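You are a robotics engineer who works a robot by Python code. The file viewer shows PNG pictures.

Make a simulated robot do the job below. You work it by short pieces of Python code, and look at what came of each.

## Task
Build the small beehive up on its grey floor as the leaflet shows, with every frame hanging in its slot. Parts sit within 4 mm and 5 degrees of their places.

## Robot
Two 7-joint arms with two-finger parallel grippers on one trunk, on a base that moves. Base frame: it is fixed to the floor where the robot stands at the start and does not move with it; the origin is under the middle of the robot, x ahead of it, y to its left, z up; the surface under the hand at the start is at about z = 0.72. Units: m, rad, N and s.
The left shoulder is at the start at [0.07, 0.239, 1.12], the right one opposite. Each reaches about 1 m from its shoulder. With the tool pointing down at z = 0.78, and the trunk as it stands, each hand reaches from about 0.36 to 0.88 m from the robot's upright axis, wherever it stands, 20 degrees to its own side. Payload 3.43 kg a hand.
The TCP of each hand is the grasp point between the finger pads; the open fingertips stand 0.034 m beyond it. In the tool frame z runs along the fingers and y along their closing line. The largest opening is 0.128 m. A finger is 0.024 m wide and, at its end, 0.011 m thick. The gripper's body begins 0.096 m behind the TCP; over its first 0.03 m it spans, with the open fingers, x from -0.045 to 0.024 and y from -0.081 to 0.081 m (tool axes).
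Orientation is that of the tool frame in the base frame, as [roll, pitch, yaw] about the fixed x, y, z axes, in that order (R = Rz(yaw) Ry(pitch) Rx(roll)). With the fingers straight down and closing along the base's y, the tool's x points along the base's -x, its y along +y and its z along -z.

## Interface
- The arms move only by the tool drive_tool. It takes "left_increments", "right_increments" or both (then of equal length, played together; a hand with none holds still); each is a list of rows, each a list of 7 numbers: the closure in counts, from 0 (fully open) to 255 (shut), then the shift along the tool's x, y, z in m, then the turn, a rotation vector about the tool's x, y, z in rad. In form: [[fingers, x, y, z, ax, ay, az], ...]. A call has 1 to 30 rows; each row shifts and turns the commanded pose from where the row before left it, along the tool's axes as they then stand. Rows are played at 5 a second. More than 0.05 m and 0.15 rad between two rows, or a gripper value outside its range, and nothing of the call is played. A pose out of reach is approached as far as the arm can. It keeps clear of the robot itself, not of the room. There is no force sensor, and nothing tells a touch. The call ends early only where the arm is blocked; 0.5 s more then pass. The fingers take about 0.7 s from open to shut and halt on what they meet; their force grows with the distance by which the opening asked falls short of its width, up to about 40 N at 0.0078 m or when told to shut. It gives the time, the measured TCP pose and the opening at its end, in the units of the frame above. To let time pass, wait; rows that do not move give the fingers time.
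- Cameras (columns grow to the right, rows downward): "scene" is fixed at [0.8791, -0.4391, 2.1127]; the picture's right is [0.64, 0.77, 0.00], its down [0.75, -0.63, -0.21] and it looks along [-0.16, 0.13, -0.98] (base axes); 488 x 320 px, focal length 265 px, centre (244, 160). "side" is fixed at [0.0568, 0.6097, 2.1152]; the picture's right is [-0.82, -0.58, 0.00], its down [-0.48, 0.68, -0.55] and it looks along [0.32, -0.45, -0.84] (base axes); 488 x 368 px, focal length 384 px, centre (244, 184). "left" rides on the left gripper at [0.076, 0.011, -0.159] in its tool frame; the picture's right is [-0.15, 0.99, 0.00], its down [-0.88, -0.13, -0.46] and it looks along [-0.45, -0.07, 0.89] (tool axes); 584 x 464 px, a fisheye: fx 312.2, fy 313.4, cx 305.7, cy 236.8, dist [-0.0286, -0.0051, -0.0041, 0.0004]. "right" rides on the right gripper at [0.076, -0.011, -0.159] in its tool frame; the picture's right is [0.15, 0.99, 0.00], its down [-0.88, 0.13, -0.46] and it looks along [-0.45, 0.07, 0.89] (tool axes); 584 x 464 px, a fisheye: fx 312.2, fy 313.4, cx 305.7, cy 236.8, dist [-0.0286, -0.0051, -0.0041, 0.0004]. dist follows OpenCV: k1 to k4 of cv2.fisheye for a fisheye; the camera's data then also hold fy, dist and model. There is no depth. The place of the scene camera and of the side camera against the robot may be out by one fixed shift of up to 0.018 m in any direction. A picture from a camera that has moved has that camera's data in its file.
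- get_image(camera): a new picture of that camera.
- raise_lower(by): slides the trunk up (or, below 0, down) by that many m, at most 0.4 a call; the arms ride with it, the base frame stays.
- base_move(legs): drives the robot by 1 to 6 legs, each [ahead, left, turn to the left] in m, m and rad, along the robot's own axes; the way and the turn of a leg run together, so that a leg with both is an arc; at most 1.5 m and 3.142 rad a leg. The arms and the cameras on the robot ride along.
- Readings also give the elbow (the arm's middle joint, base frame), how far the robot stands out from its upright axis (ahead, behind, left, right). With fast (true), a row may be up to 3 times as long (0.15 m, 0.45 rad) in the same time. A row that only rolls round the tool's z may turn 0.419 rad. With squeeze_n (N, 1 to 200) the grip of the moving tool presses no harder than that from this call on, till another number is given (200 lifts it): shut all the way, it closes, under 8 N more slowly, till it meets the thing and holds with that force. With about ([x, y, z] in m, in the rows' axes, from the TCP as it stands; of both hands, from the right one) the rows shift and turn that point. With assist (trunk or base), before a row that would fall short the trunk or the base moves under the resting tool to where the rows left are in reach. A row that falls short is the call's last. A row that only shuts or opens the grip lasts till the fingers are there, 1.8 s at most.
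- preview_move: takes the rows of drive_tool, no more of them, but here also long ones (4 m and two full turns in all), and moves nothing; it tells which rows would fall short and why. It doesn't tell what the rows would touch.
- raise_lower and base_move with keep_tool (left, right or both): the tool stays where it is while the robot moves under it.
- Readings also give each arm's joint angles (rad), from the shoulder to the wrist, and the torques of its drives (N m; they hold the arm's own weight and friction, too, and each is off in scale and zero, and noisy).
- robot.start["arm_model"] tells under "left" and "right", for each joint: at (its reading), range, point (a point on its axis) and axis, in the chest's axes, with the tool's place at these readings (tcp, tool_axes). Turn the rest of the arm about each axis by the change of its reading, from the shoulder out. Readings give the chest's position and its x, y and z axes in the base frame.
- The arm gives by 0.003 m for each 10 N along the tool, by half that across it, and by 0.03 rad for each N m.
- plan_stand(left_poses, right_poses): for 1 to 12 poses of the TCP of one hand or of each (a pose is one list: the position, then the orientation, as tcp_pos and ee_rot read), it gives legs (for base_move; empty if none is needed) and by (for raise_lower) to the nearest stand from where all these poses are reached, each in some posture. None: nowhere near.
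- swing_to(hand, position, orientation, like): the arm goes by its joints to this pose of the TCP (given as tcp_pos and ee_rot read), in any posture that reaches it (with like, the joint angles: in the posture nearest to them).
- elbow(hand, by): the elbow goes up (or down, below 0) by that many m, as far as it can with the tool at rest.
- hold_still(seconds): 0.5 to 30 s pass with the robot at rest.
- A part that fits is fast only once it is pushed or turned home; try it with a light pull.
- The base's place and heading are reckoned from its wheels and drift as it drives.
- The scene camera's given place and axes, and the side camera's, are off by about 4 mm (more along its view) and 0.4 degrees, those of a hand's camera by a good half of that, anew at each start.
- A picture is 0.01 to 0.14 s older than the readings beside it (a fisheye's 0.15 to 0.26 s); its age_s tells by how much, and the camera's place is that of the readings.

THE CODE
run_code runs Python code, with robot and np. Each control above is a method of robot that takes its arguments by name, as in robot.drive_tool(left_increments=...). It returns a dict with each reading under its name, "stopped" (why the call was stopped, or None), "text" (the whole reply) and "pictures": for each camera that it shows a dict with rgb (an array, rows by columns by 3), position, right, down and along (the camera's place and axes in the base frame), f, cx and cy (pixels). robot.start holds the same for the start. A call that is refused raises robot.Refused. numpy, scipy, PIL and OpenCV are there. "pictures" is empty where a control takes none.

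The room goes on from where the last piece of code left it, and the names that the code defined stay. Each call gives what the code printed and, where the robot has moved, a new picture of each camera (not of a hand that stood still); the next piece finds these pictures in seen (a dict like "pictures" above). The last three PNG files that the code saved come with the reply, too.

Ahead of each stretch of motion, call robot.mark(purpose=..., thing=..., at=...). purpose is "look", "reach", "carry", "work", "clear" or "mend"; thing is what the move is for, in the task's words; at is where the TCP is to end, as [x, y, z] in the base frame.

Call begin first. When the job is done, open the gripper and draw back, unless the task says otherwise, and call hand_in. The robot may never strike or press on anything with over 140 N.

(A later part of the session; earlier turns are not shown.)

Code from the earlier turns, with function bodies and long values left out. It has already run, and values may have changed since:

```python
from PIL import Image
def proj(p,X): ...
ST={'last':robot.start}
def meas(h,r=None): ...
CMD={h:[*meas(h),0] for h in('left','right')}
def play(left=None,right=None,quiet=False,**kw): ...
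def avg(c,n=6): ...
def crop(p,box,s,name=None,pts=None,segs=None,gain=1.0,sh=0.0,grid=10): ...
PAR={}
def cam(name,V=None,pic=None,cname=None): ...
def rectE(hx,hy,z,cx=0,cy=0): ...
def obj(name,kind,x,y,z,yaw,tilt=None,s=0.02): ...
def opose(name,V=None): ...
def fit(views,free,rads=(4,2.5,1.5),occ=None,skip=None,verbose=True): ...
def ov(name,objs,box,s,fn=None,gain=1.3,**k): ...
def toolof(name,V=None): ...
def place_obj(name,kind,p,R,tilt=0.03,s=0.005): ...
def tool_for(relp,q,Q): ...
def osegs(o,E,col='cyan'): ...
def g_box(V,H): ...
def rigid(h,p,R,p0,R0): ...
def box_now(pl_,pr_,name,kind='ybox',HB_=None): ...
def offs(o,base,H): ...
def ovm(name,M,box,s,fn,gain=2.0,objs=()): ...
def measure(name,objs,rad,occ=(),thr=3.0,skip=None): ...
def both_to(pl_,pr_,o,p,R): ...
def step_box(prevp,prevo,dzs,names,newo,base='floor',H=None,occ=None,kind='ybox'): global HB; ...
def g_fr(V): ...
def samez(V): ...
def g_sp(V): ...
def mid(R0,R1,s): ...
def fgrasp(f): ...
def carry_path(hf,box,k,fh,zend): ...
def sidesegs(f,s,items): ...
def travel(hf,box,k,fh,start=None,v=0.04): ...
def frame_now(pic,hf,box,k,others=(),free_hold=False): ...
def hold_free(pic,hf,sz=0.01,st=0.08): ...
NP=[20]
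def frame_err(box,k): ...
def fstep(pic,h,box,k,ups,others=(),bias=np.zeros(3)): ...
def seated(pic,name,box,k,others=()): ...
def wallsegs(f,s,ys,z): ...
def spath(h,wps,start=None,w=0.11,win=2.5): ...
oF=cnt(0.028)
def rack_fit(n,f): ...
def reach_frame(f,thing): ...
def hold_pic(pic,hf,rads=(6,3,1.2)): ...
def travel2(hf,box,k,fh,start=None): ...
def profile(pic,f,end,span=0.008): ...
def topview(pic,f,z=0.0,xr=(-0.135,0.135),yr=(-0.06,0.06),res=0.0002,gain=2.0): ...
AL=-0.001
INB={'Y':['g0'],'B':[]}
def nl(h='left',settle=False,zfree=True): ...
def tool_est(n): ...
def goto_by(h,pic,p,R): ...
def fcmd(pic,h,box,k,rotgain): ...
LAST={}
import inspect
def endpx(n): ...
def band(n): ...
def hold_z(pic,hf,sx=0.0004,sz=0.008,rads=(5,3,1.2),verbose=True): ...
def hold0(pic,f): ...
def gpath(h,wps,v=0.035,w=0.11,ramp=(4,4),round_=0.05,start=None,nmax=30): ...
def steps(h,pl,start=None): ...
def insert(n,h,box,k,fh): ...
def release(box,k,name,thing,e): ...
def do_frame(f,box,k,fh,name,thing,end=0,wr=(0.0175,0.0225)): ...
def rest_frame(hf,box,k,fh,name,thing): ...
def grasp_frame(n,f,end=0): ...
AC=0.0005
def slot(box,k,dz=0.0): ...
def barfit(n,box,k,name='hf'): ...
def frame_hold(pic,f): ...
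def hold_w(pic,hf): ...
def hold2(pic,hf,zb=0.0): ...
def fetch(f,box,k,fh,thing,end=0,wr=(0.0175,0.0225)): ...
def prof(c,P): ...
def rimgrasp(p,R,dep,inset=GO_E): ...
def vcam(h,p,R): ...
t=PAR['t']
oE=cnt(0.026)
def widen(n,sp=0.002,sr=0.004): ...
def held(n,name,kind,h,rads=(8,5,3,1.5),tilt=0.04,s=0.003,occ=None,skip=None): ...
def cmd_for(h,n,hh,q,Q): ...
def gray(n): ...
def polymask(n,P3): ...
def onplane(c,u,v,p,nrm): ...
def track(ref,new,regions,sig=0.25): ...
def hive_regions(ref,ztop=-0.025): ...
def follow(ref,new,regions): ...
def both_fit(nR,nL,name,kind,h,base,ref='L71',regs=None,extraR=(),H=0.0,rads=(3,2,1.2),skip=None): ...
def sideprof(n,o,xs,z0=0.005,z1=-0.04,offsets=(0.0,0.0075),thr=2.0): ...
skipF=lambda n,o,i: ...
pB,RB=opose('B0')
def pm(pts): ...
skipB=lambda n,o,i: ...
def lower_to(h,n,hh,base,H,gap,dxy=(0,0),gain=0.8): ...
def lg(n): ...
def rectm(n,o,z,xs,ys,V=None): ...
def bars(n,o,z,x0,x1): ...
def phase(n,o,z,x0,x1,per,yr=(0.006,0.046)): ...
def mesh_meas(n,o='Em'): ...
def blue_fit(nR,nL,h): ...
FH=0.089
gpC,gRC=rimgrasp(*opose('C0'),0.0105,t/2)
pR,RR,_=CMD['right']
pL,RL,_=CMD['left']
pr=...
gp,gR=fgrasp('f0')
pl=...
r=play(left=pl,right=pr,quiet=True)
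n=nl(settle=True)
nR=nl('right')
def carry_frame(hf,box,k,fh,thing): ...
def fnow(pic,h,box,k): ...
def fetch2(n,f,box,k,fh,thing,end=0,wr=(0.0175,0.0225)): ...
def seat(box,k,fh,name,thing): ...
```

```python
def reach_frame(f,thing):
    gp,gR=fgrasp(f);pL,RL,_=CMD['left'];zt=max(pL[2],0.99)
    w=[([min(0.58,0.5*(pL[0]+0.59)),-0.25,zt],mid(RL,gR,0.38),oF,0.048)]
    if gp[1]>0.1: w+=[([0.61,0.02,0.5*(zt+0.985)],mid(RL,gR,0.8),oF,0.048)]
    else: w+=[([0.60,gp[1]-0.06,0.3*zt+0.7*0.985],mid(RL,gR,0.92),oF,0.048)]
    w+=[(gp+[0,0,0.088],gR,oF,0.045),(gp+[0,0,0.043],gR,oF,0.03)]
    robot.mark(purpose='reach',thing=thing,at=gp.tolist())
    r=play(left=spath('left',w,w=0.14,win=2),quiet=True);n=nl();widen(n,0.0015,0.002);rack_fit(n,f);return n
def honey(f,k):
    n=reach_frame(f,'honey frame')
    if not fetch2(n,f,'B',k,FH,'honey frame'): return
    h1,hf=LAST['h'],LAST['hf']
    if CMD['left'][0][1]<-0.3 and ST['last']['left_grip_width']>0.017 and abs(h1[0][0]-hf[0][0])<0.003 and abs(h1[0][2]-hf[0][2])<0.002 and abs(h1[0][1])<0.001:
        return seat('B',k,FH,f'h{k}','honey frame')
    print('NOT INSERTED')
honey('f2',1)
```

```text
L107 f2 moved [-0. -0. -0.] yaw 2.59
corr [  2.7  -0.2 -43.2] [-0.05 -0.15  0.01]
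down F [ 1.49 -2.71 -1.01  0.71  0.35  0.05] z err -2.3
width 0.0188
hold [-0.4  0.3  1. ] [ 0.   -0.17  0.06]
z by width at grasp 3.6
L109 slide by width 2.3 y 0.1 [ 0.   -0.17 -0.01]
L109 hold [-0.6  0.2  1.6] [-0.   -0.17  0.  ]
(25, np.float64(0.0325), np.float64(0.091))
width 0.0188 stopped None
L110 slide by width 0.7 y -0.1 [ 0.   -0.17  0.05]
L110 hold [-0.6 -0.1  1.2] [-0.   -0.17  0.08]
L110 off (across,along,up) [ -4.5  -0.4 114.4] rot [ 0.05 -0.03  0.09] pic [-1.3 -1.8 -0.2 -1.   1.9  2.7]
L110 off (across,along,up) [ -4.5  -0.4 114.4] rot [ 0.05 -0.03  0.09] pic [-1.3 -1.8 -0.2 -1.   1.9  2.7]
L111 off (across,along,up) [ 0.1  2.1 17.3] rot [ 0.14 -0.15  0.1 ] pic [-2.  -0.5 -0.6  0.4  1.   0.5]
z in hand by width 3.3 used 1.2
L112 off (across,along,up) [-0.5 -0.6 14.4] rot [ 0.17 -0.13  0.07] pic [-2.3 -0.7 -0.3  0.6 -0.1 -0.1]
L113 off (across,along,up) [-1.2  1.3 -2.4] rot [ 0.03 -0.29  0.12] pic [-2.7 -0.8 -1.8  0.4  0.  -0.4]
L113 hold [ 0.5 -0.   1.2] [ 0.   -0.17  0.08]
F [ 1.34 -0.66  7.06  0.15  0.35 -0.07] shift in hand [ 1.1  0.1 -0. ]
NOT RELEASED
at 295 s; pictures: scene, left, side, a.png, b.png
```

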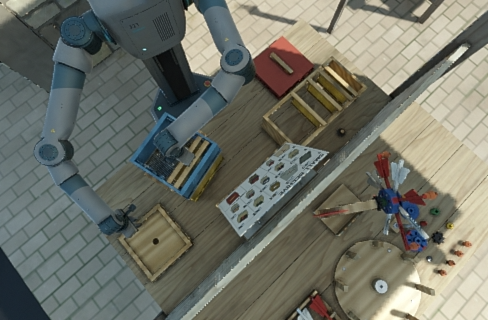

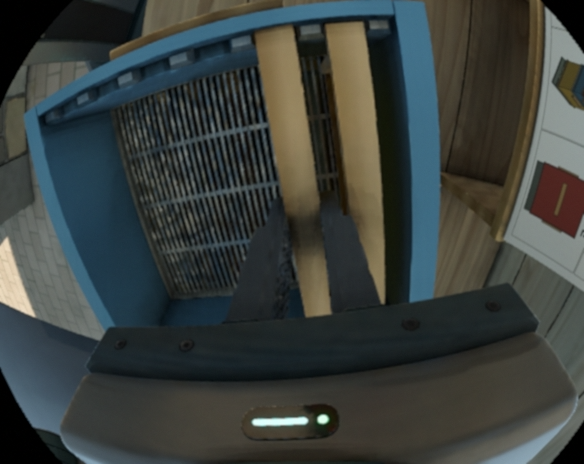

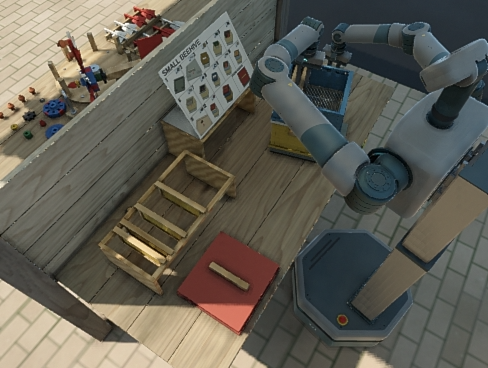

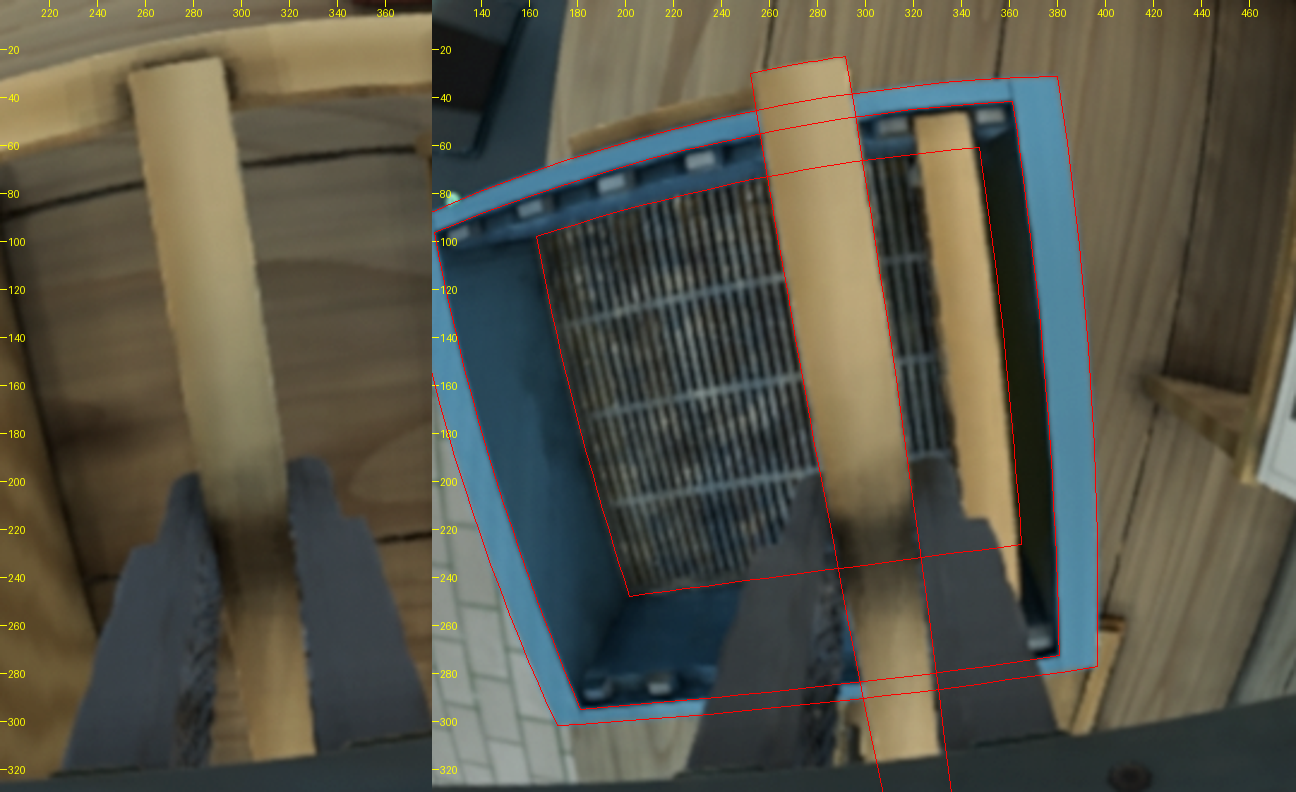

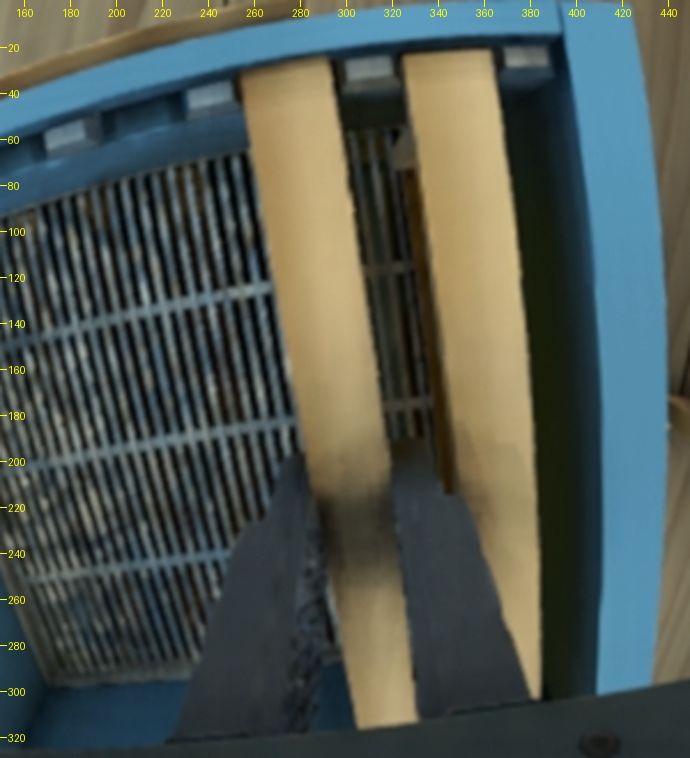

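```python
def after_release(n,box,k):
    widen(n,0.003,0.003);fit({n:[box]},['pic.'],rads=(8,5,2,1.2),occ={n:INB[box]},verbose=False,skip=lambda n,o,i:i>=8);barfit(n,box,k)
    return crop(cam(n),(150,0,450,330),2.3,None,segs=osegs(box,rectE(0.010,0.115,-0.005,(2.5-k)*0.036+AC,0),'cyan'),gain=1.4,grid=20)
n=release('B',1,'h1','honey frame',LAST['e']);after_release(n,'B',1).save('c.png')
def fetch2(n,f,box,k,fh,thing,end=0,wr=(0.0175,0.0225)):
    out=grasp_frame(n,f,end)
    if out is None: print('grasp blocked');return
    ng,hf=out
    if not wr[0]<ST['last']['left_grip_width']<wr[1]: print('odd width');return
    zw=hold_w(ng,hf)[0][2];print('z by width at grasp',round(zw*1e3,1))
    if abs(zw-hf[0][2])<0.0035: hf[0][2]=0.3*hf[0][2]+0.7*zw
    LAST.update(hf=hf,ng=ng,zb=0.0)
    n,h1=carry_frame(hf,box,k,fh,thing);LAST.update(n=n,h=h1);fnow(n,h1,box,k)
    B=(200,0,380,330);Image.fromarray(np.hstack([ov(ng,[],B,2.0,gain=1.3),ov(n,['hf',box],(120,0,480,330),2.0,gain=1.3)])).save('a.png');return True
p,R=opose('hf');q,Q=slot('B',1,-0.005);print('tilt',np.degrees(PAR['hf.b']),(p-q)*1e3)
```

```text
1 near [-1.1 -0.  -1. ] far [-0.7  0.   1. ]
tilt -0.4841067815660645 [-0.8595 -0.2774  0.0176]
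at 297 s; pictures: scene, left, side, c.png
```

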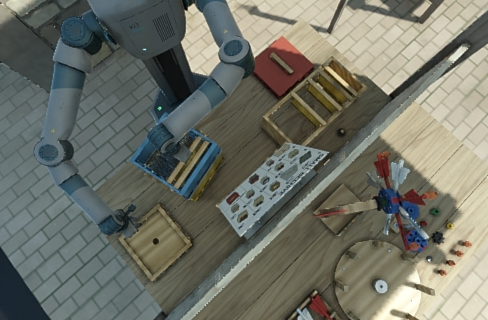

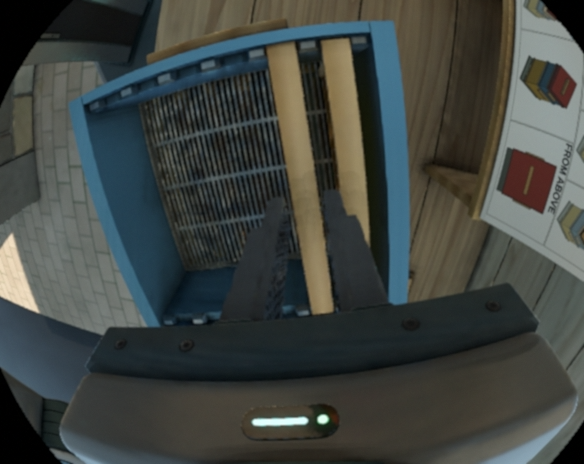

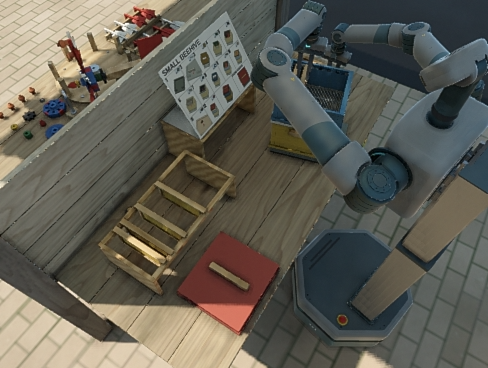

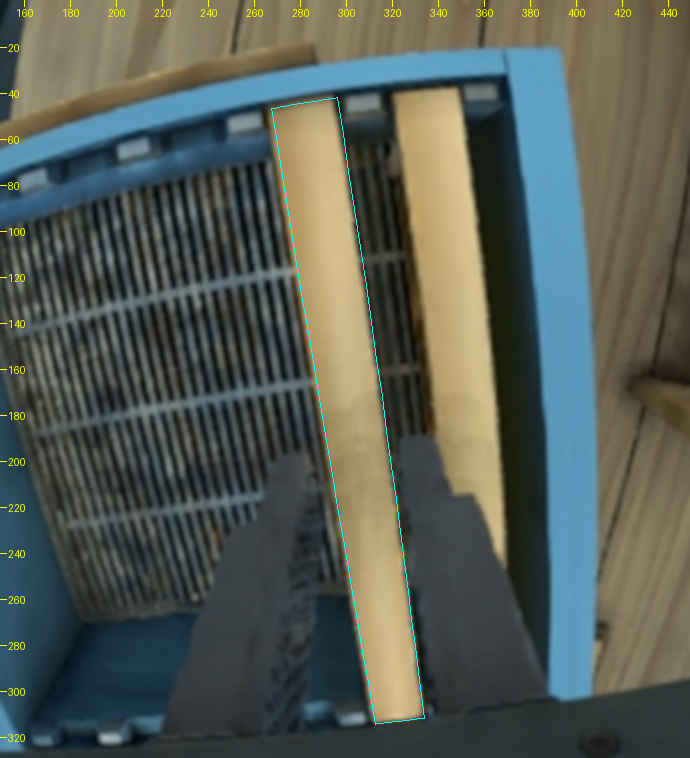

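```python
src=inspect.getsource(insert).replace("cp_[:2]=c0[:2]+0.7*(cp_[:2]-c0[:2])","cp_[:2]=c0[:2]+0.75*(cp_[:2]-c0[:2])-0.0013*opose(box)[1][:2,1]").replace("abs(e[0])<0.0011 and abs(e[1])<0.001 ","abs(e[0])<0.0012 and abs(e[1])<0.0011 ")
exec(src)
honey('f4',2)
```

```text
L115 f4 moved [ 0.1 -0.  -0. ] yaw 2.61
corr [  2.8   2.4 -41.8] [-0.34 -0.24 -0.04]
down F [ 0.21 -1.41  0.32  0.16  0.31 -0.08] z err -1.0
width 0.0191
hold [0.2 0.3 3.4] [0.   0.06 0.06]
z by width at grasp 4.3
L117 slide by width -0.1 y 0.2 [-0.    0.06  0.07]
L117 hold [0.1 0.2 4. ] [0.   0.06 0.07]
(27, np.float64(0.0326), np.float64(0.08))
width 0.0191 stopped None
L118 slide by width -2.7 y 0.5 [-0.    0.06  0.08]
L118 hold [-0.2  0.4  3.4] [0.   0.06 0.05]
L118 off (across,along,up) [ -2.8   0.4 114.9] rot [0.21 0.21 0.08] pic [-0.5 -1.2 -0.1 -0.7  1.5  0.4]
L118 off (across,along,up) [ -2.8   0.5 114.9] rot [0.21 0.21 0.08] pic [-0.5 -1.2 -0.1 -0.7  1.5  0.4]
L119 off (across,along,up) [-1.3 -0.4 15.5] rot [-0.07 -0.12  0.07] pic [-0.6  0.1 -1.  -0.1  1.   0.4]
z in hand by width 3.8 used 3.4
L120 off (across,along,up) [ 0.1 -0.1 14.9] rot [-0.04 -0.09  0.09] pic [-2.2 -0.3 -0.  -0.3  1.7  0.5]
L121 off (across,along,up) [ 0.2 -0.5 -3.7] rot [ 0.03  0.02 -0.  ] pic [-1.6 -0.8 -0.6 -1.3  1.2  1. ]
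L121 hold [-0.4  0.1  3.5] [0.   0.06 0.1 ]
F [ 1.32 -1.12  2.61  0.2   0.19  0.05] shift in hand [-0.2 -0.2  0.2]
2 near [-0.5  0.7  5.2] far [-0.1  0.7  4.5]
at 319 s; pictures: scene, left, side, a.png, b.png
```

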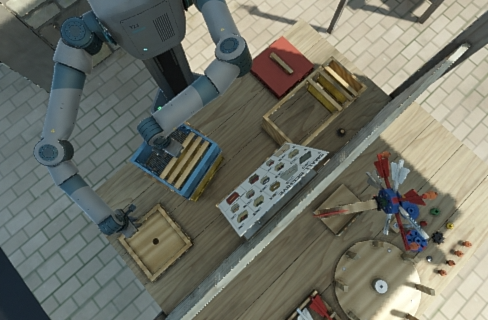

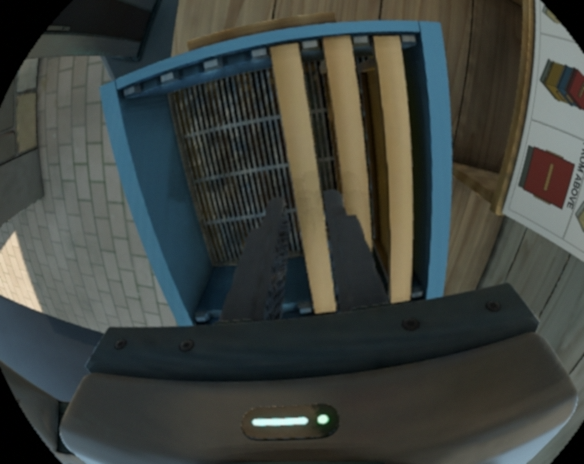

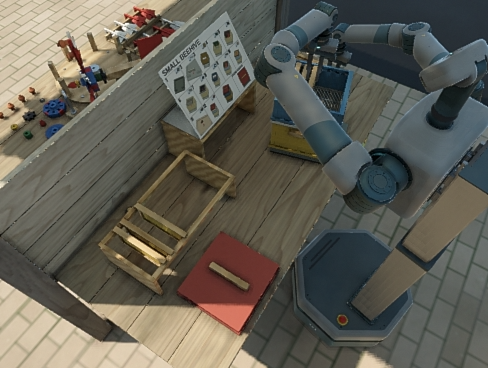

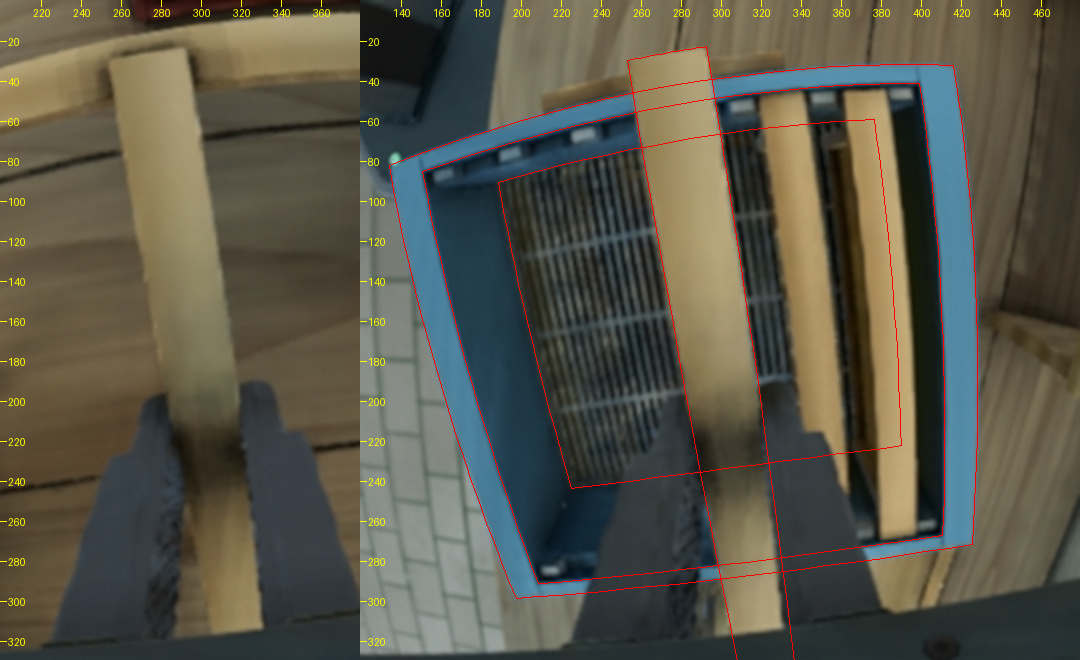

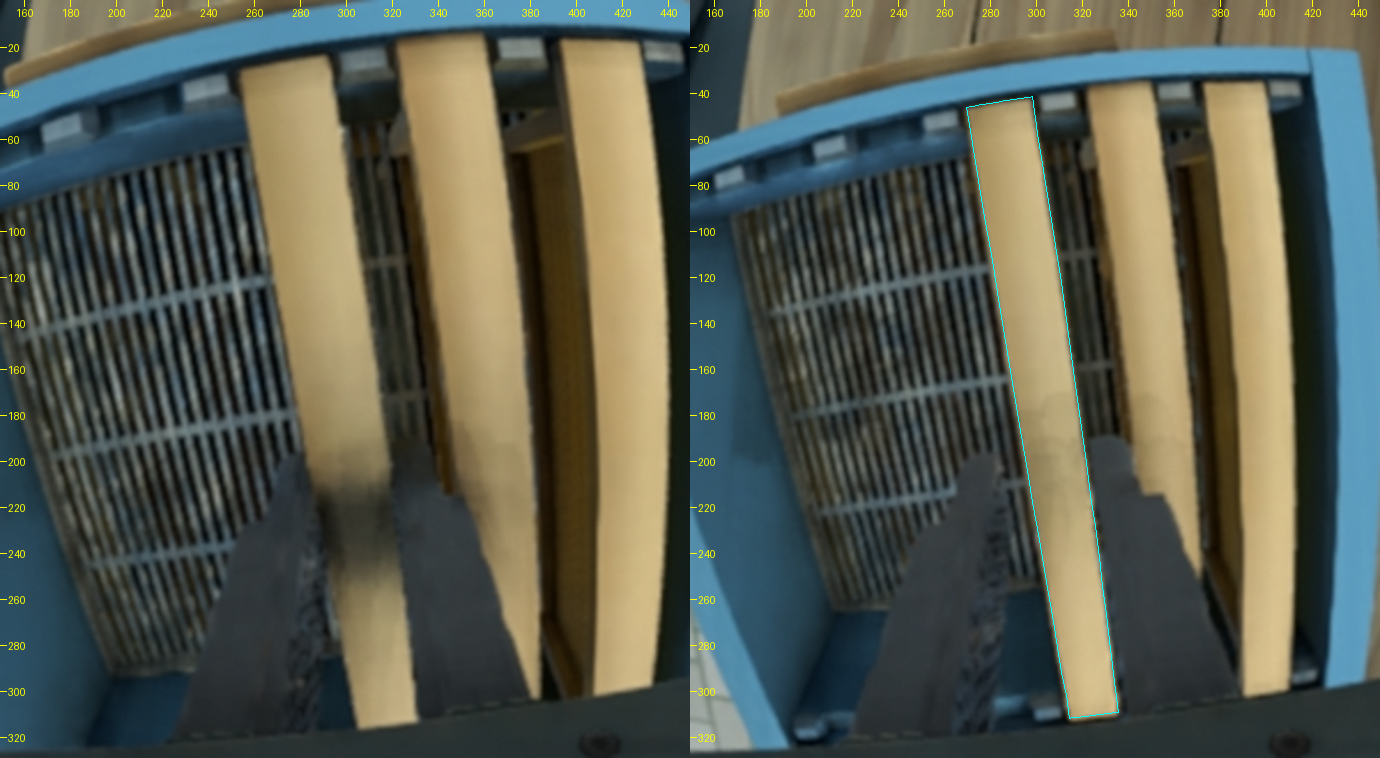

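```python
honey('f7',3)
n='L%d'%NP[0]
for k in range(4): barfit(n,'B',k)
```

```text
L123 f7 moved [ 0.1 -0.1  0. ] yaw 2.51
corr [  0.3   0.9 -42. ] [-0.16 -0.33  0.11]
down F [ 1.3  -1.09  0.85  0.28  0.46  0.06] z err -1.2
width 0.0188
hold [-2.5  0.3  3.3] [0.   0.11 0.06]
z by width at grasp 3.1
L125 slide by width -0.7 y 0.2 [0.   0.11 0.23]
L125 hold [-2.3  0.2  3. ] [0.   0.11 0.19]
(30, np.float64(0.033), np.float64(0.06))
width 0.0188 stopped None
L126 slide by width -3.5 y 0.6 [-0.    0.11  0.17]
L126 hold [-2.6  0.4  2.3] [0.   0.11 0.13]
L126 off (across,along,up) [ -5.1   0.5 114.8] rot [ 0.    0.12 -0.25] pic [-2.6 -0.9 -1.3 -1.8  1.2  0.1]
L126 off (across,along,up) [ -5.1   0.5 114.8] rot [ 0.    0.12 -0.25] pic [-2.6 -0.9 -1.3 -1.8  1.2  0.1]
L127 off (across,along,up) [-1.1 -0.  18.2] rot [0.27 0.19 0.29] pic [-3.1  0.1 -0.5 -0.4  2.3  2.2]
z in hand by width 2.9 used 2.3
L128 off (across,along,up) [ 0.7  0.5 14.5] rot [-0.11 -0.13 -0.23] pic [-2.2 -0.7 -0.2 -0.5  2.4  0.3]
L129 off (across,along,up) [-0.4  0.3 -3.4] rot [-0.02  0.11 -0.26] pic [-1.7  0.  -0.3 -0.1  2.2  0.9]
L129 hold [-3.   0.1  2.5] [-0.    0.11  0.18]
F [-1.53  3.1   5.38 -1.01 -0.2   0.02] shift in hand [-0.3 -0.2  0.1]
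3 near [0.  0.7 6.1] far [-1.3  0.7  4. ]
0 near [ 1.  -0.  -0.3] far [ 0.6 -0.   0.2]
1 near [ 1.8 -0.  -3.4] far [ 1.  -0.  -1.4]
2 near [ 0.8 -0.  -1.7] far [ 0.5  0.  -0.3]
3 near [0.  0.7 6.1] far [-1.3  0.7  4. ]
at 342 s; pictures: scene, left, side, a.png, b.png
```

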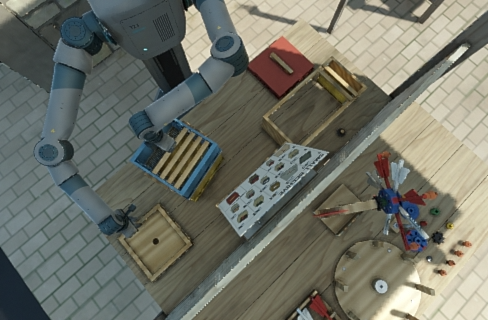

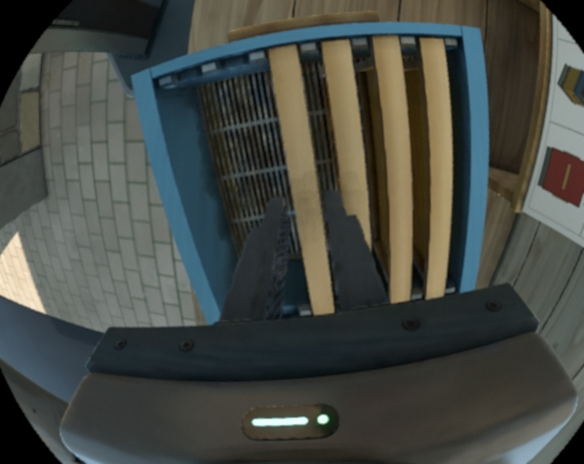

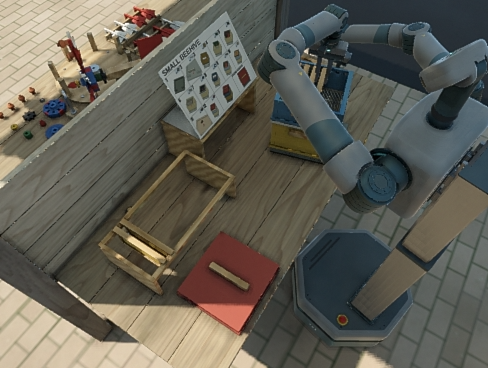

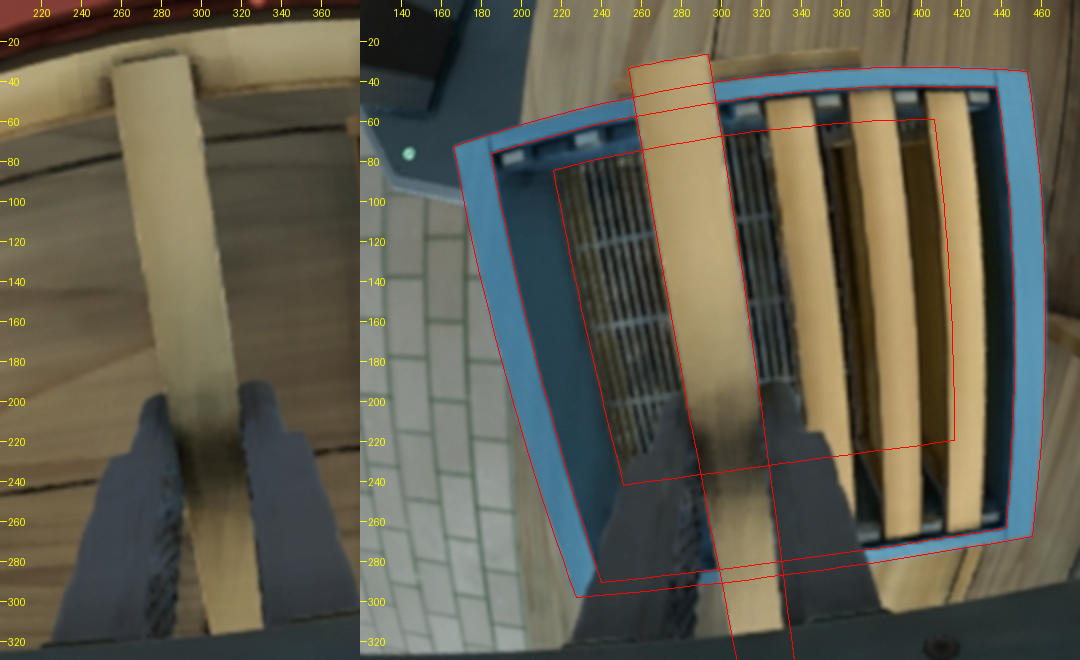

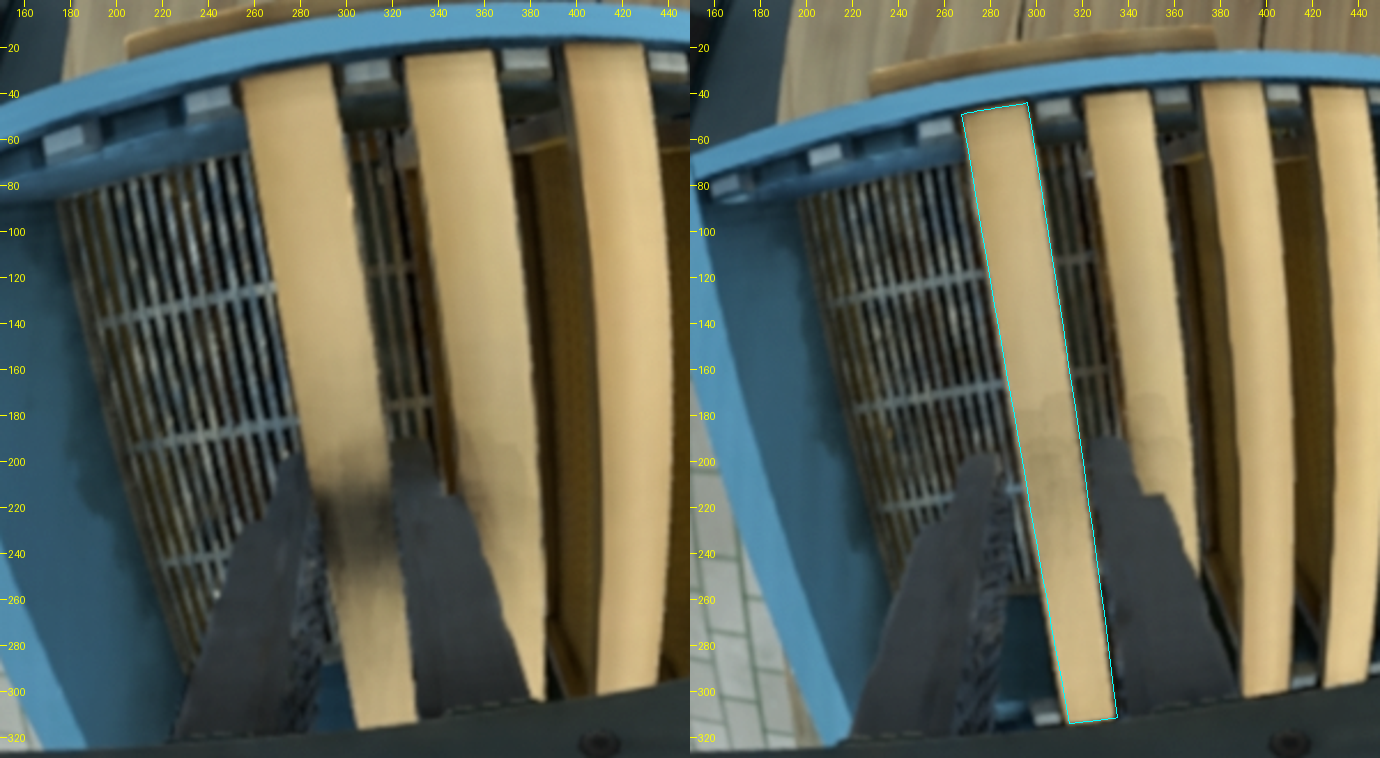

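```python
honey('f9',4)
n='L%d'%NP[0]
for k in range(4): barfit(n,'B',k)
```

```text
L131 f9 moved [0. 0. 0.] yaw 2.56
corr [  1.3   0.3 -42.1] [-0.02 -0.24 -0.04]
down F [ 3.39 -1.88 -0.37  0.39  0.98  0.01] z err -0.2
width 0.0185
hold [-1.   0.3  4.1] [ 0.   -0.17  0.06]
z by width at grasp 6.1
L133 slide by width -1.5 y 0.3 [-0.   -0.17  0.01]
L133 hold [-0.9  0.2  5.1] [ 0.   -0.17  0.03]
(30, np.float64(0.0367), np.float64(0.063))
width 0.0185 stopped None
L134 slide by width -4.6 y 0.9 [-0.   -0.17  0.12]
L134 hold [-1.6  0.5  4.5] [ 0.   -0.17  0.07]
L134 off (across,along,up) [ -4.8   0.2 115.3] rot [-0.06  0.6   0.  ] pic [-1.2 -2.2 -0.3 -0.7  2.5  1.6]
L134 off (across,along,up) [ -4.8   0.3 115.3] rot [-0.06  0.6  -0.  ] pic [-1.2 -2.1 -0.3 -0.7  2.5  1.5]
L135 off (across,along,up) [-1.4  1.4 17.9] rot [0.09 0.04 0.01] pic [-1.9 -0.1  0.1 -1.5  3.2  2.4]
z in hand by width 5.6 used 4.5
L136 off (across,along,up) [ 0.3 -1.3 15.4] rot [0.07 0.15 0.05] pic [-1.4 -0.1  0.3 -0.1  2.9  1.6]
L137 off (across,along,up) [ 0.2 -0.8 12.5] rot [0.08 0.06 0.  ] pic [-0.8 -1.1 -1.2 -0.9  2.6  3.3]
L138 off (across,along,up) [-0.3  0.3 -2.2] rot [ 0.02  0.13 -0.01] pic [-3.1 -0.4 -0.8 -1.   4.3  0.9]
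L138 hold [-2.1  0.4  4.6] [-0.   -0.17  0.1 ]
F [-1.77  3.85  7.7  -1.32 -0.47  0.19] shift in hand [-0.5 -0.1  0. ]
NOT RELEASED
0 near [ 0.9 -0.   0.2] far [ 0.4 -0.   1. ]
1 near [ 2.1 -0.  -1.6] far [ 1.6 -0.  -0.8]
2 near [ 1.6 -0.  -1.8] far [ 1.6 -0.  -1.6]
3 near [ 0.2 -0.  -0.8] far [-0.5  0.  -2.9]
at 364 s; pictures: scene, left, side, a.png, b.png
```

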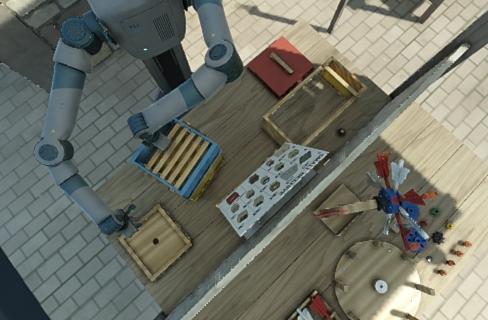

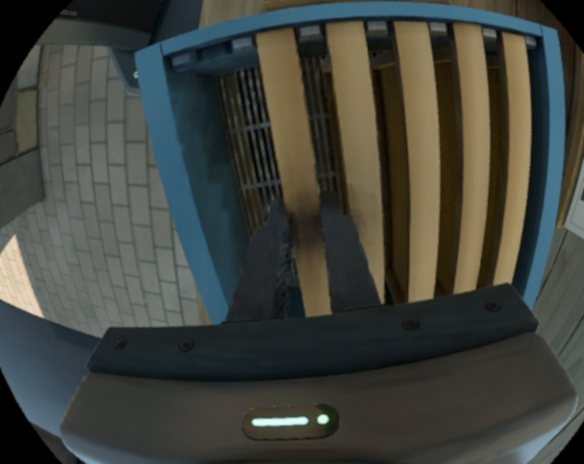

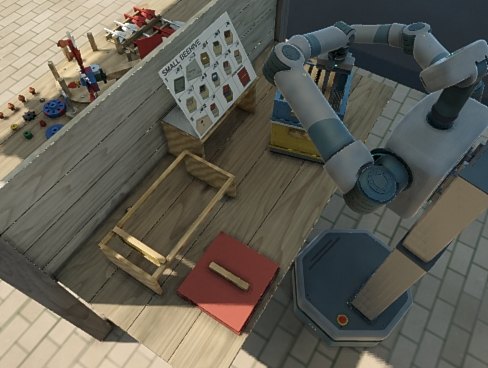

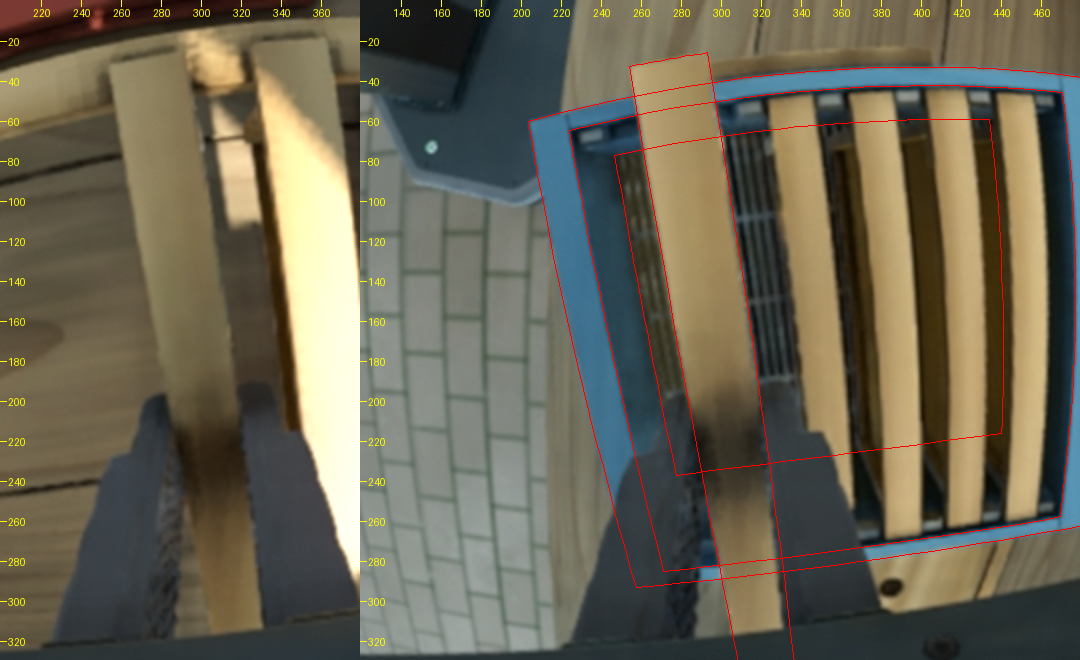

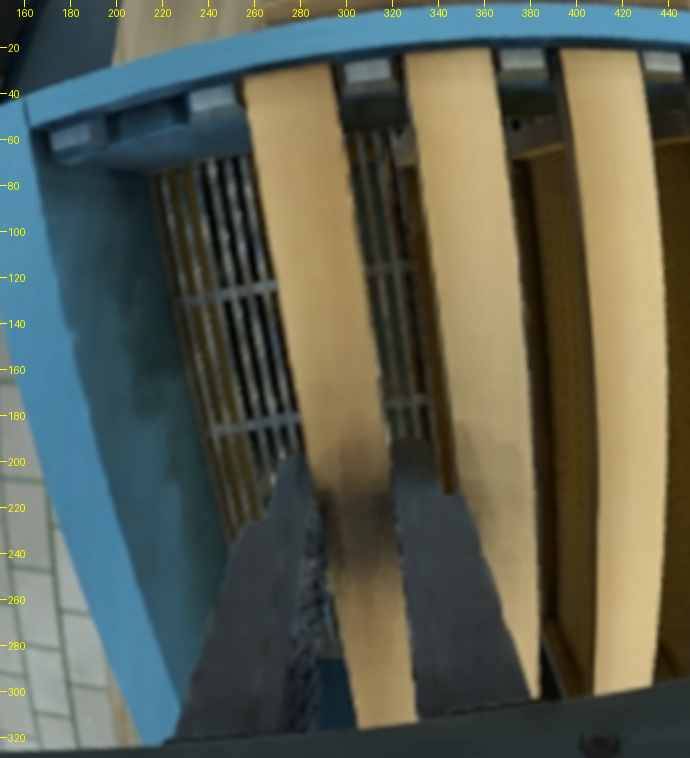

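```python
n=release('B',4,'h4','honey frame',LAST['e']);after_release(n,'B',4).save('c.png')
```

```text
4 near [-0.2 -0.   2.5] far [-0.3  0.   4.4]
at 366 s; pictures: scene, left, side, c.png
```

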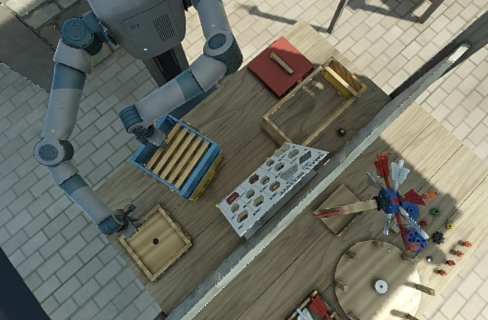

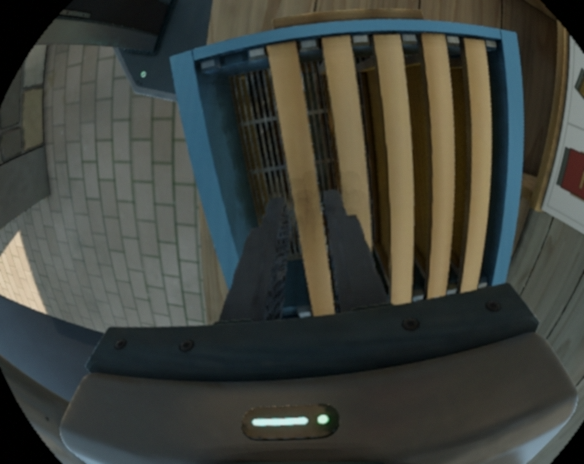

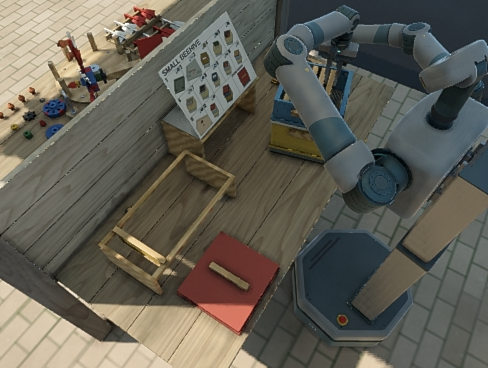

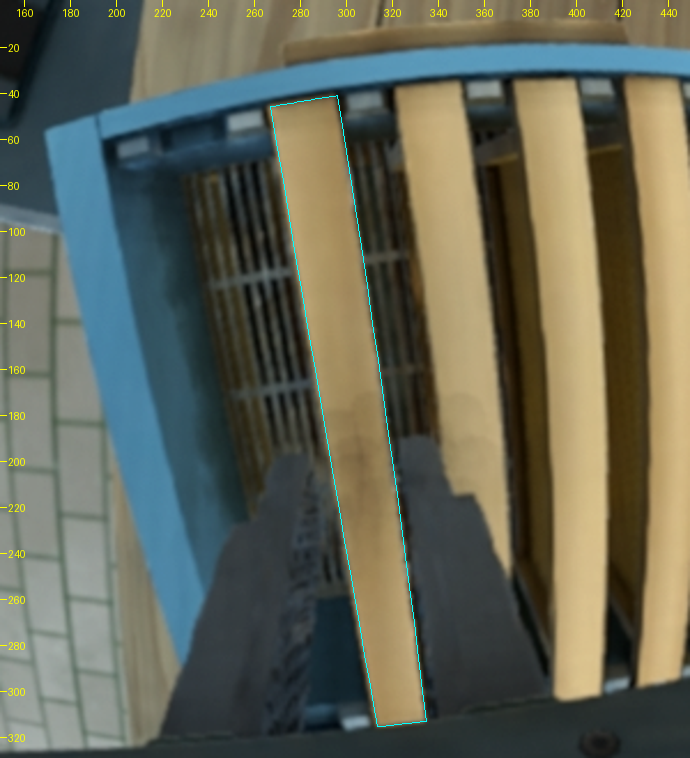

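```python
src=inspect.getsource(seat).replace("e[2]<-0.0028 and","(e[2]<-0.0028 or (e[2]<-0.002 and F[2]>4)) and");exec(src)
honey('f10',5)
n='L%d'%NP[0]
for k in range(5): barfit(n,'B',k)
```

```text
L140 f10 moved [-0.   0.5  0. ] yaw 3.0
corr [  1.8   0.8 -42.2] [-0.01 -0.21  0.47]
down F [ 4.59 -1.61 -0.76  0.52  1.21  0.06] z err -1.2
width 0.0187
hold [-3.   0.3  3.5] [ 0.   -0.11  0.06]
z by width at grasp 3.3
L142 slide by width 0.8 y 0.1 [-0.   -0.12  0.33]
L142 hold [-1.2  0.2  3.5] [-0.   -0.12  0.24]
(30, np.float64(0.039), np.float64(0.065))
width 0.0187 stopped None
L143 slide by width -0.1 y 0.1 [-0.   -0.11  0.19]
L143 hold [-1.3  0.2  3.4] [-0.   -0.12  0.16]
L143 off (across,along,up) [ -4.5   4.  115. ] rot [0.02 0.26 0.09] pic [-2.5  0.1 -1.  -0.5  2.7  1.3]
L143 off (across,along,up) [ -4.5   4.  115. ] rot [0.02 0.26 0.09] pic [-2.5  0.1 -1.  -0.5  2.7  1.3]
L144 off (across,along,up) [-0.5 -0.1 18.3] rot [-0.01  0.29  0.05] pic [-0.8  1.5  0.6 -0.6  3.9  0.8]
z in hand by width 1.5 used 3.4
L145 off (across,along,up) [-0.9 -1.9  2.6] rot [-0.92  0.37  0.01] pic [-2.2 -0.6  0.3 -1.7  4.3  2.1]
L145 hold [-2.3  0.3  3.5] [ 0.   -0.12  0.23]
F [-1.63  3.93 18.74 -1.21 -0.69  0.05] shift in hand [-1.   0.2  0.1]
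NOT RELEASED
0 near [0.3 0.  1.5] far [-0.4  0.   1.7]
1 near [ 2.7 -0.  -1.1] far [ 0.9 -0.   0.5]
2 near [ 2.4 -0.  -1.3] far [ 1.9 -0.  -1. ]
3 near [ 1.9 -0.  -1.4] far [ 1.9 -0.  -1.8]
4 near [ 0.2 -0.  -2.8] far [ 0.6  0.  -4.6]
at 386 s; pictures: scene, left, side, a.png, b.png
```

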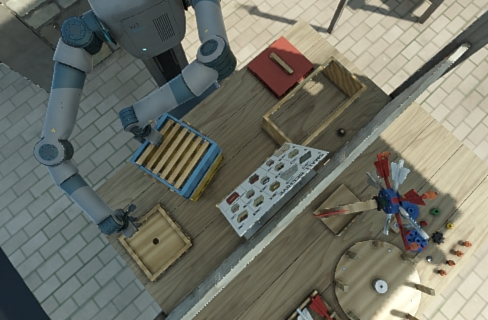

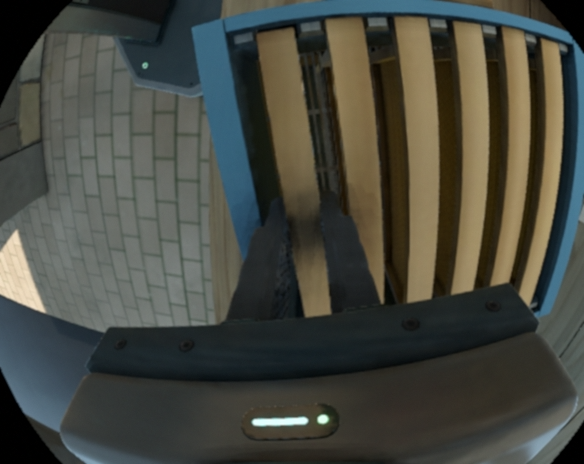

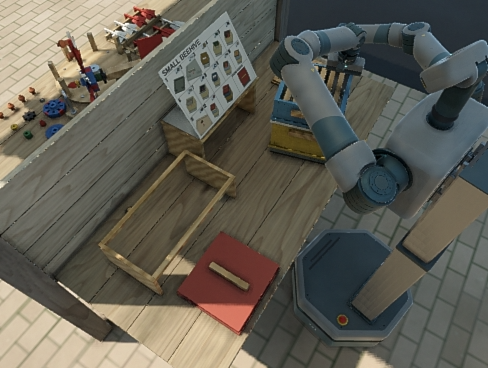

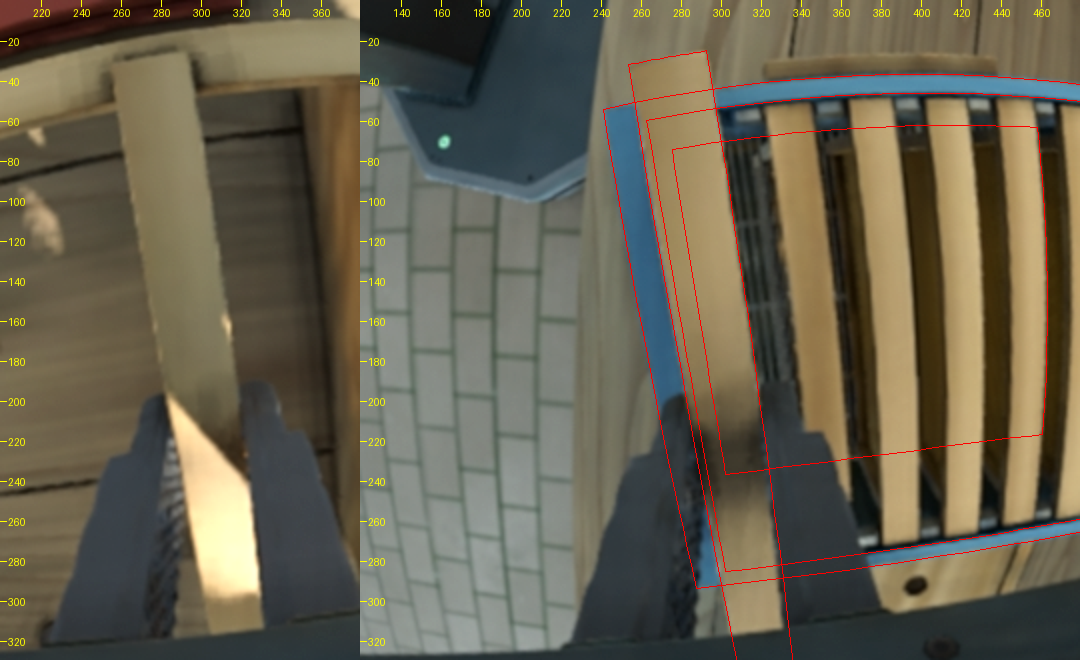

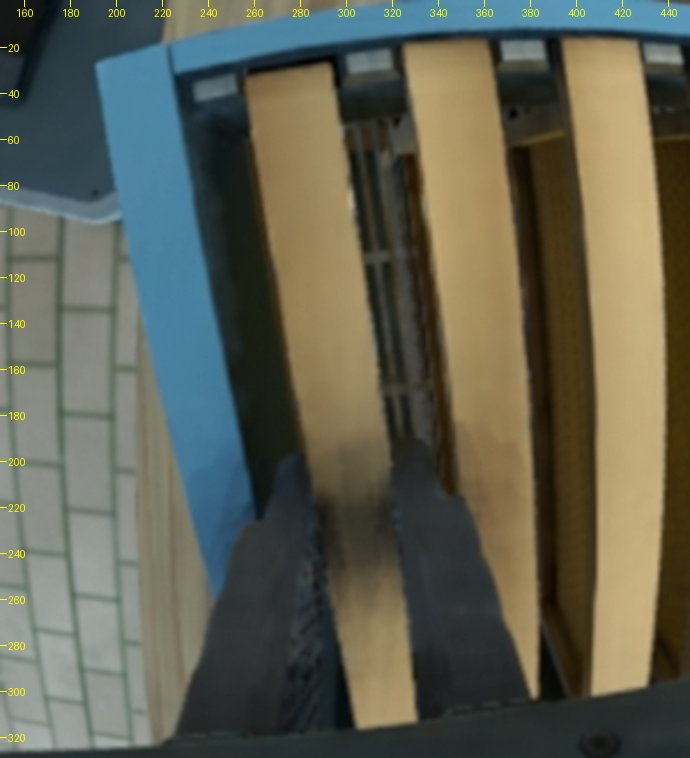

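```python
n='L145';barfit(n,'B',5);print(np.degrees(PAR['hf.b']))
h=LAST['h'];hfree=hold_free(n,h,sz=0.002,st=0.08);e,ro=frame_err('B',5);print(e*1e3,np.degrees(ro))
print(CMD['left'][0],meas('left')[0],toolof(n)[0])
s=cam(None,pic=avg('scene',16),cname='scene');q,Q=slot('B',3,-0.005)
u,v=proj(s,q).astype(int);crop(s,(u-45,v-45,u+45,v+45),10,'c.png',gain=1.3,sh=0.8,grid=10)
Image.fromarray(np.hstack([ov(x,[],(230,0,400,110),4.5,gain=1.6) for x in('L144','L145')])).save('a.png')
```

```text
5 near [-0.6 -0.   4. ] far [-1.5  0.   8.2]
-1.0537534681180891
L145 hold [-1.4  0.2  2.7] [ 0.01 -2.23  0.22] sd z 1.5 tilt 1.3
[-0.8437 -2.9994  3.2595] [-3.0398  0.3761 -0.053 ]
[ 0.4063 -0.523   1.0455] [ 0.4028 -0.5247  1.052 ] [ 0.4021 -0.5246  1.053 ]
at 386 s; pictures: c.png, a.png
```

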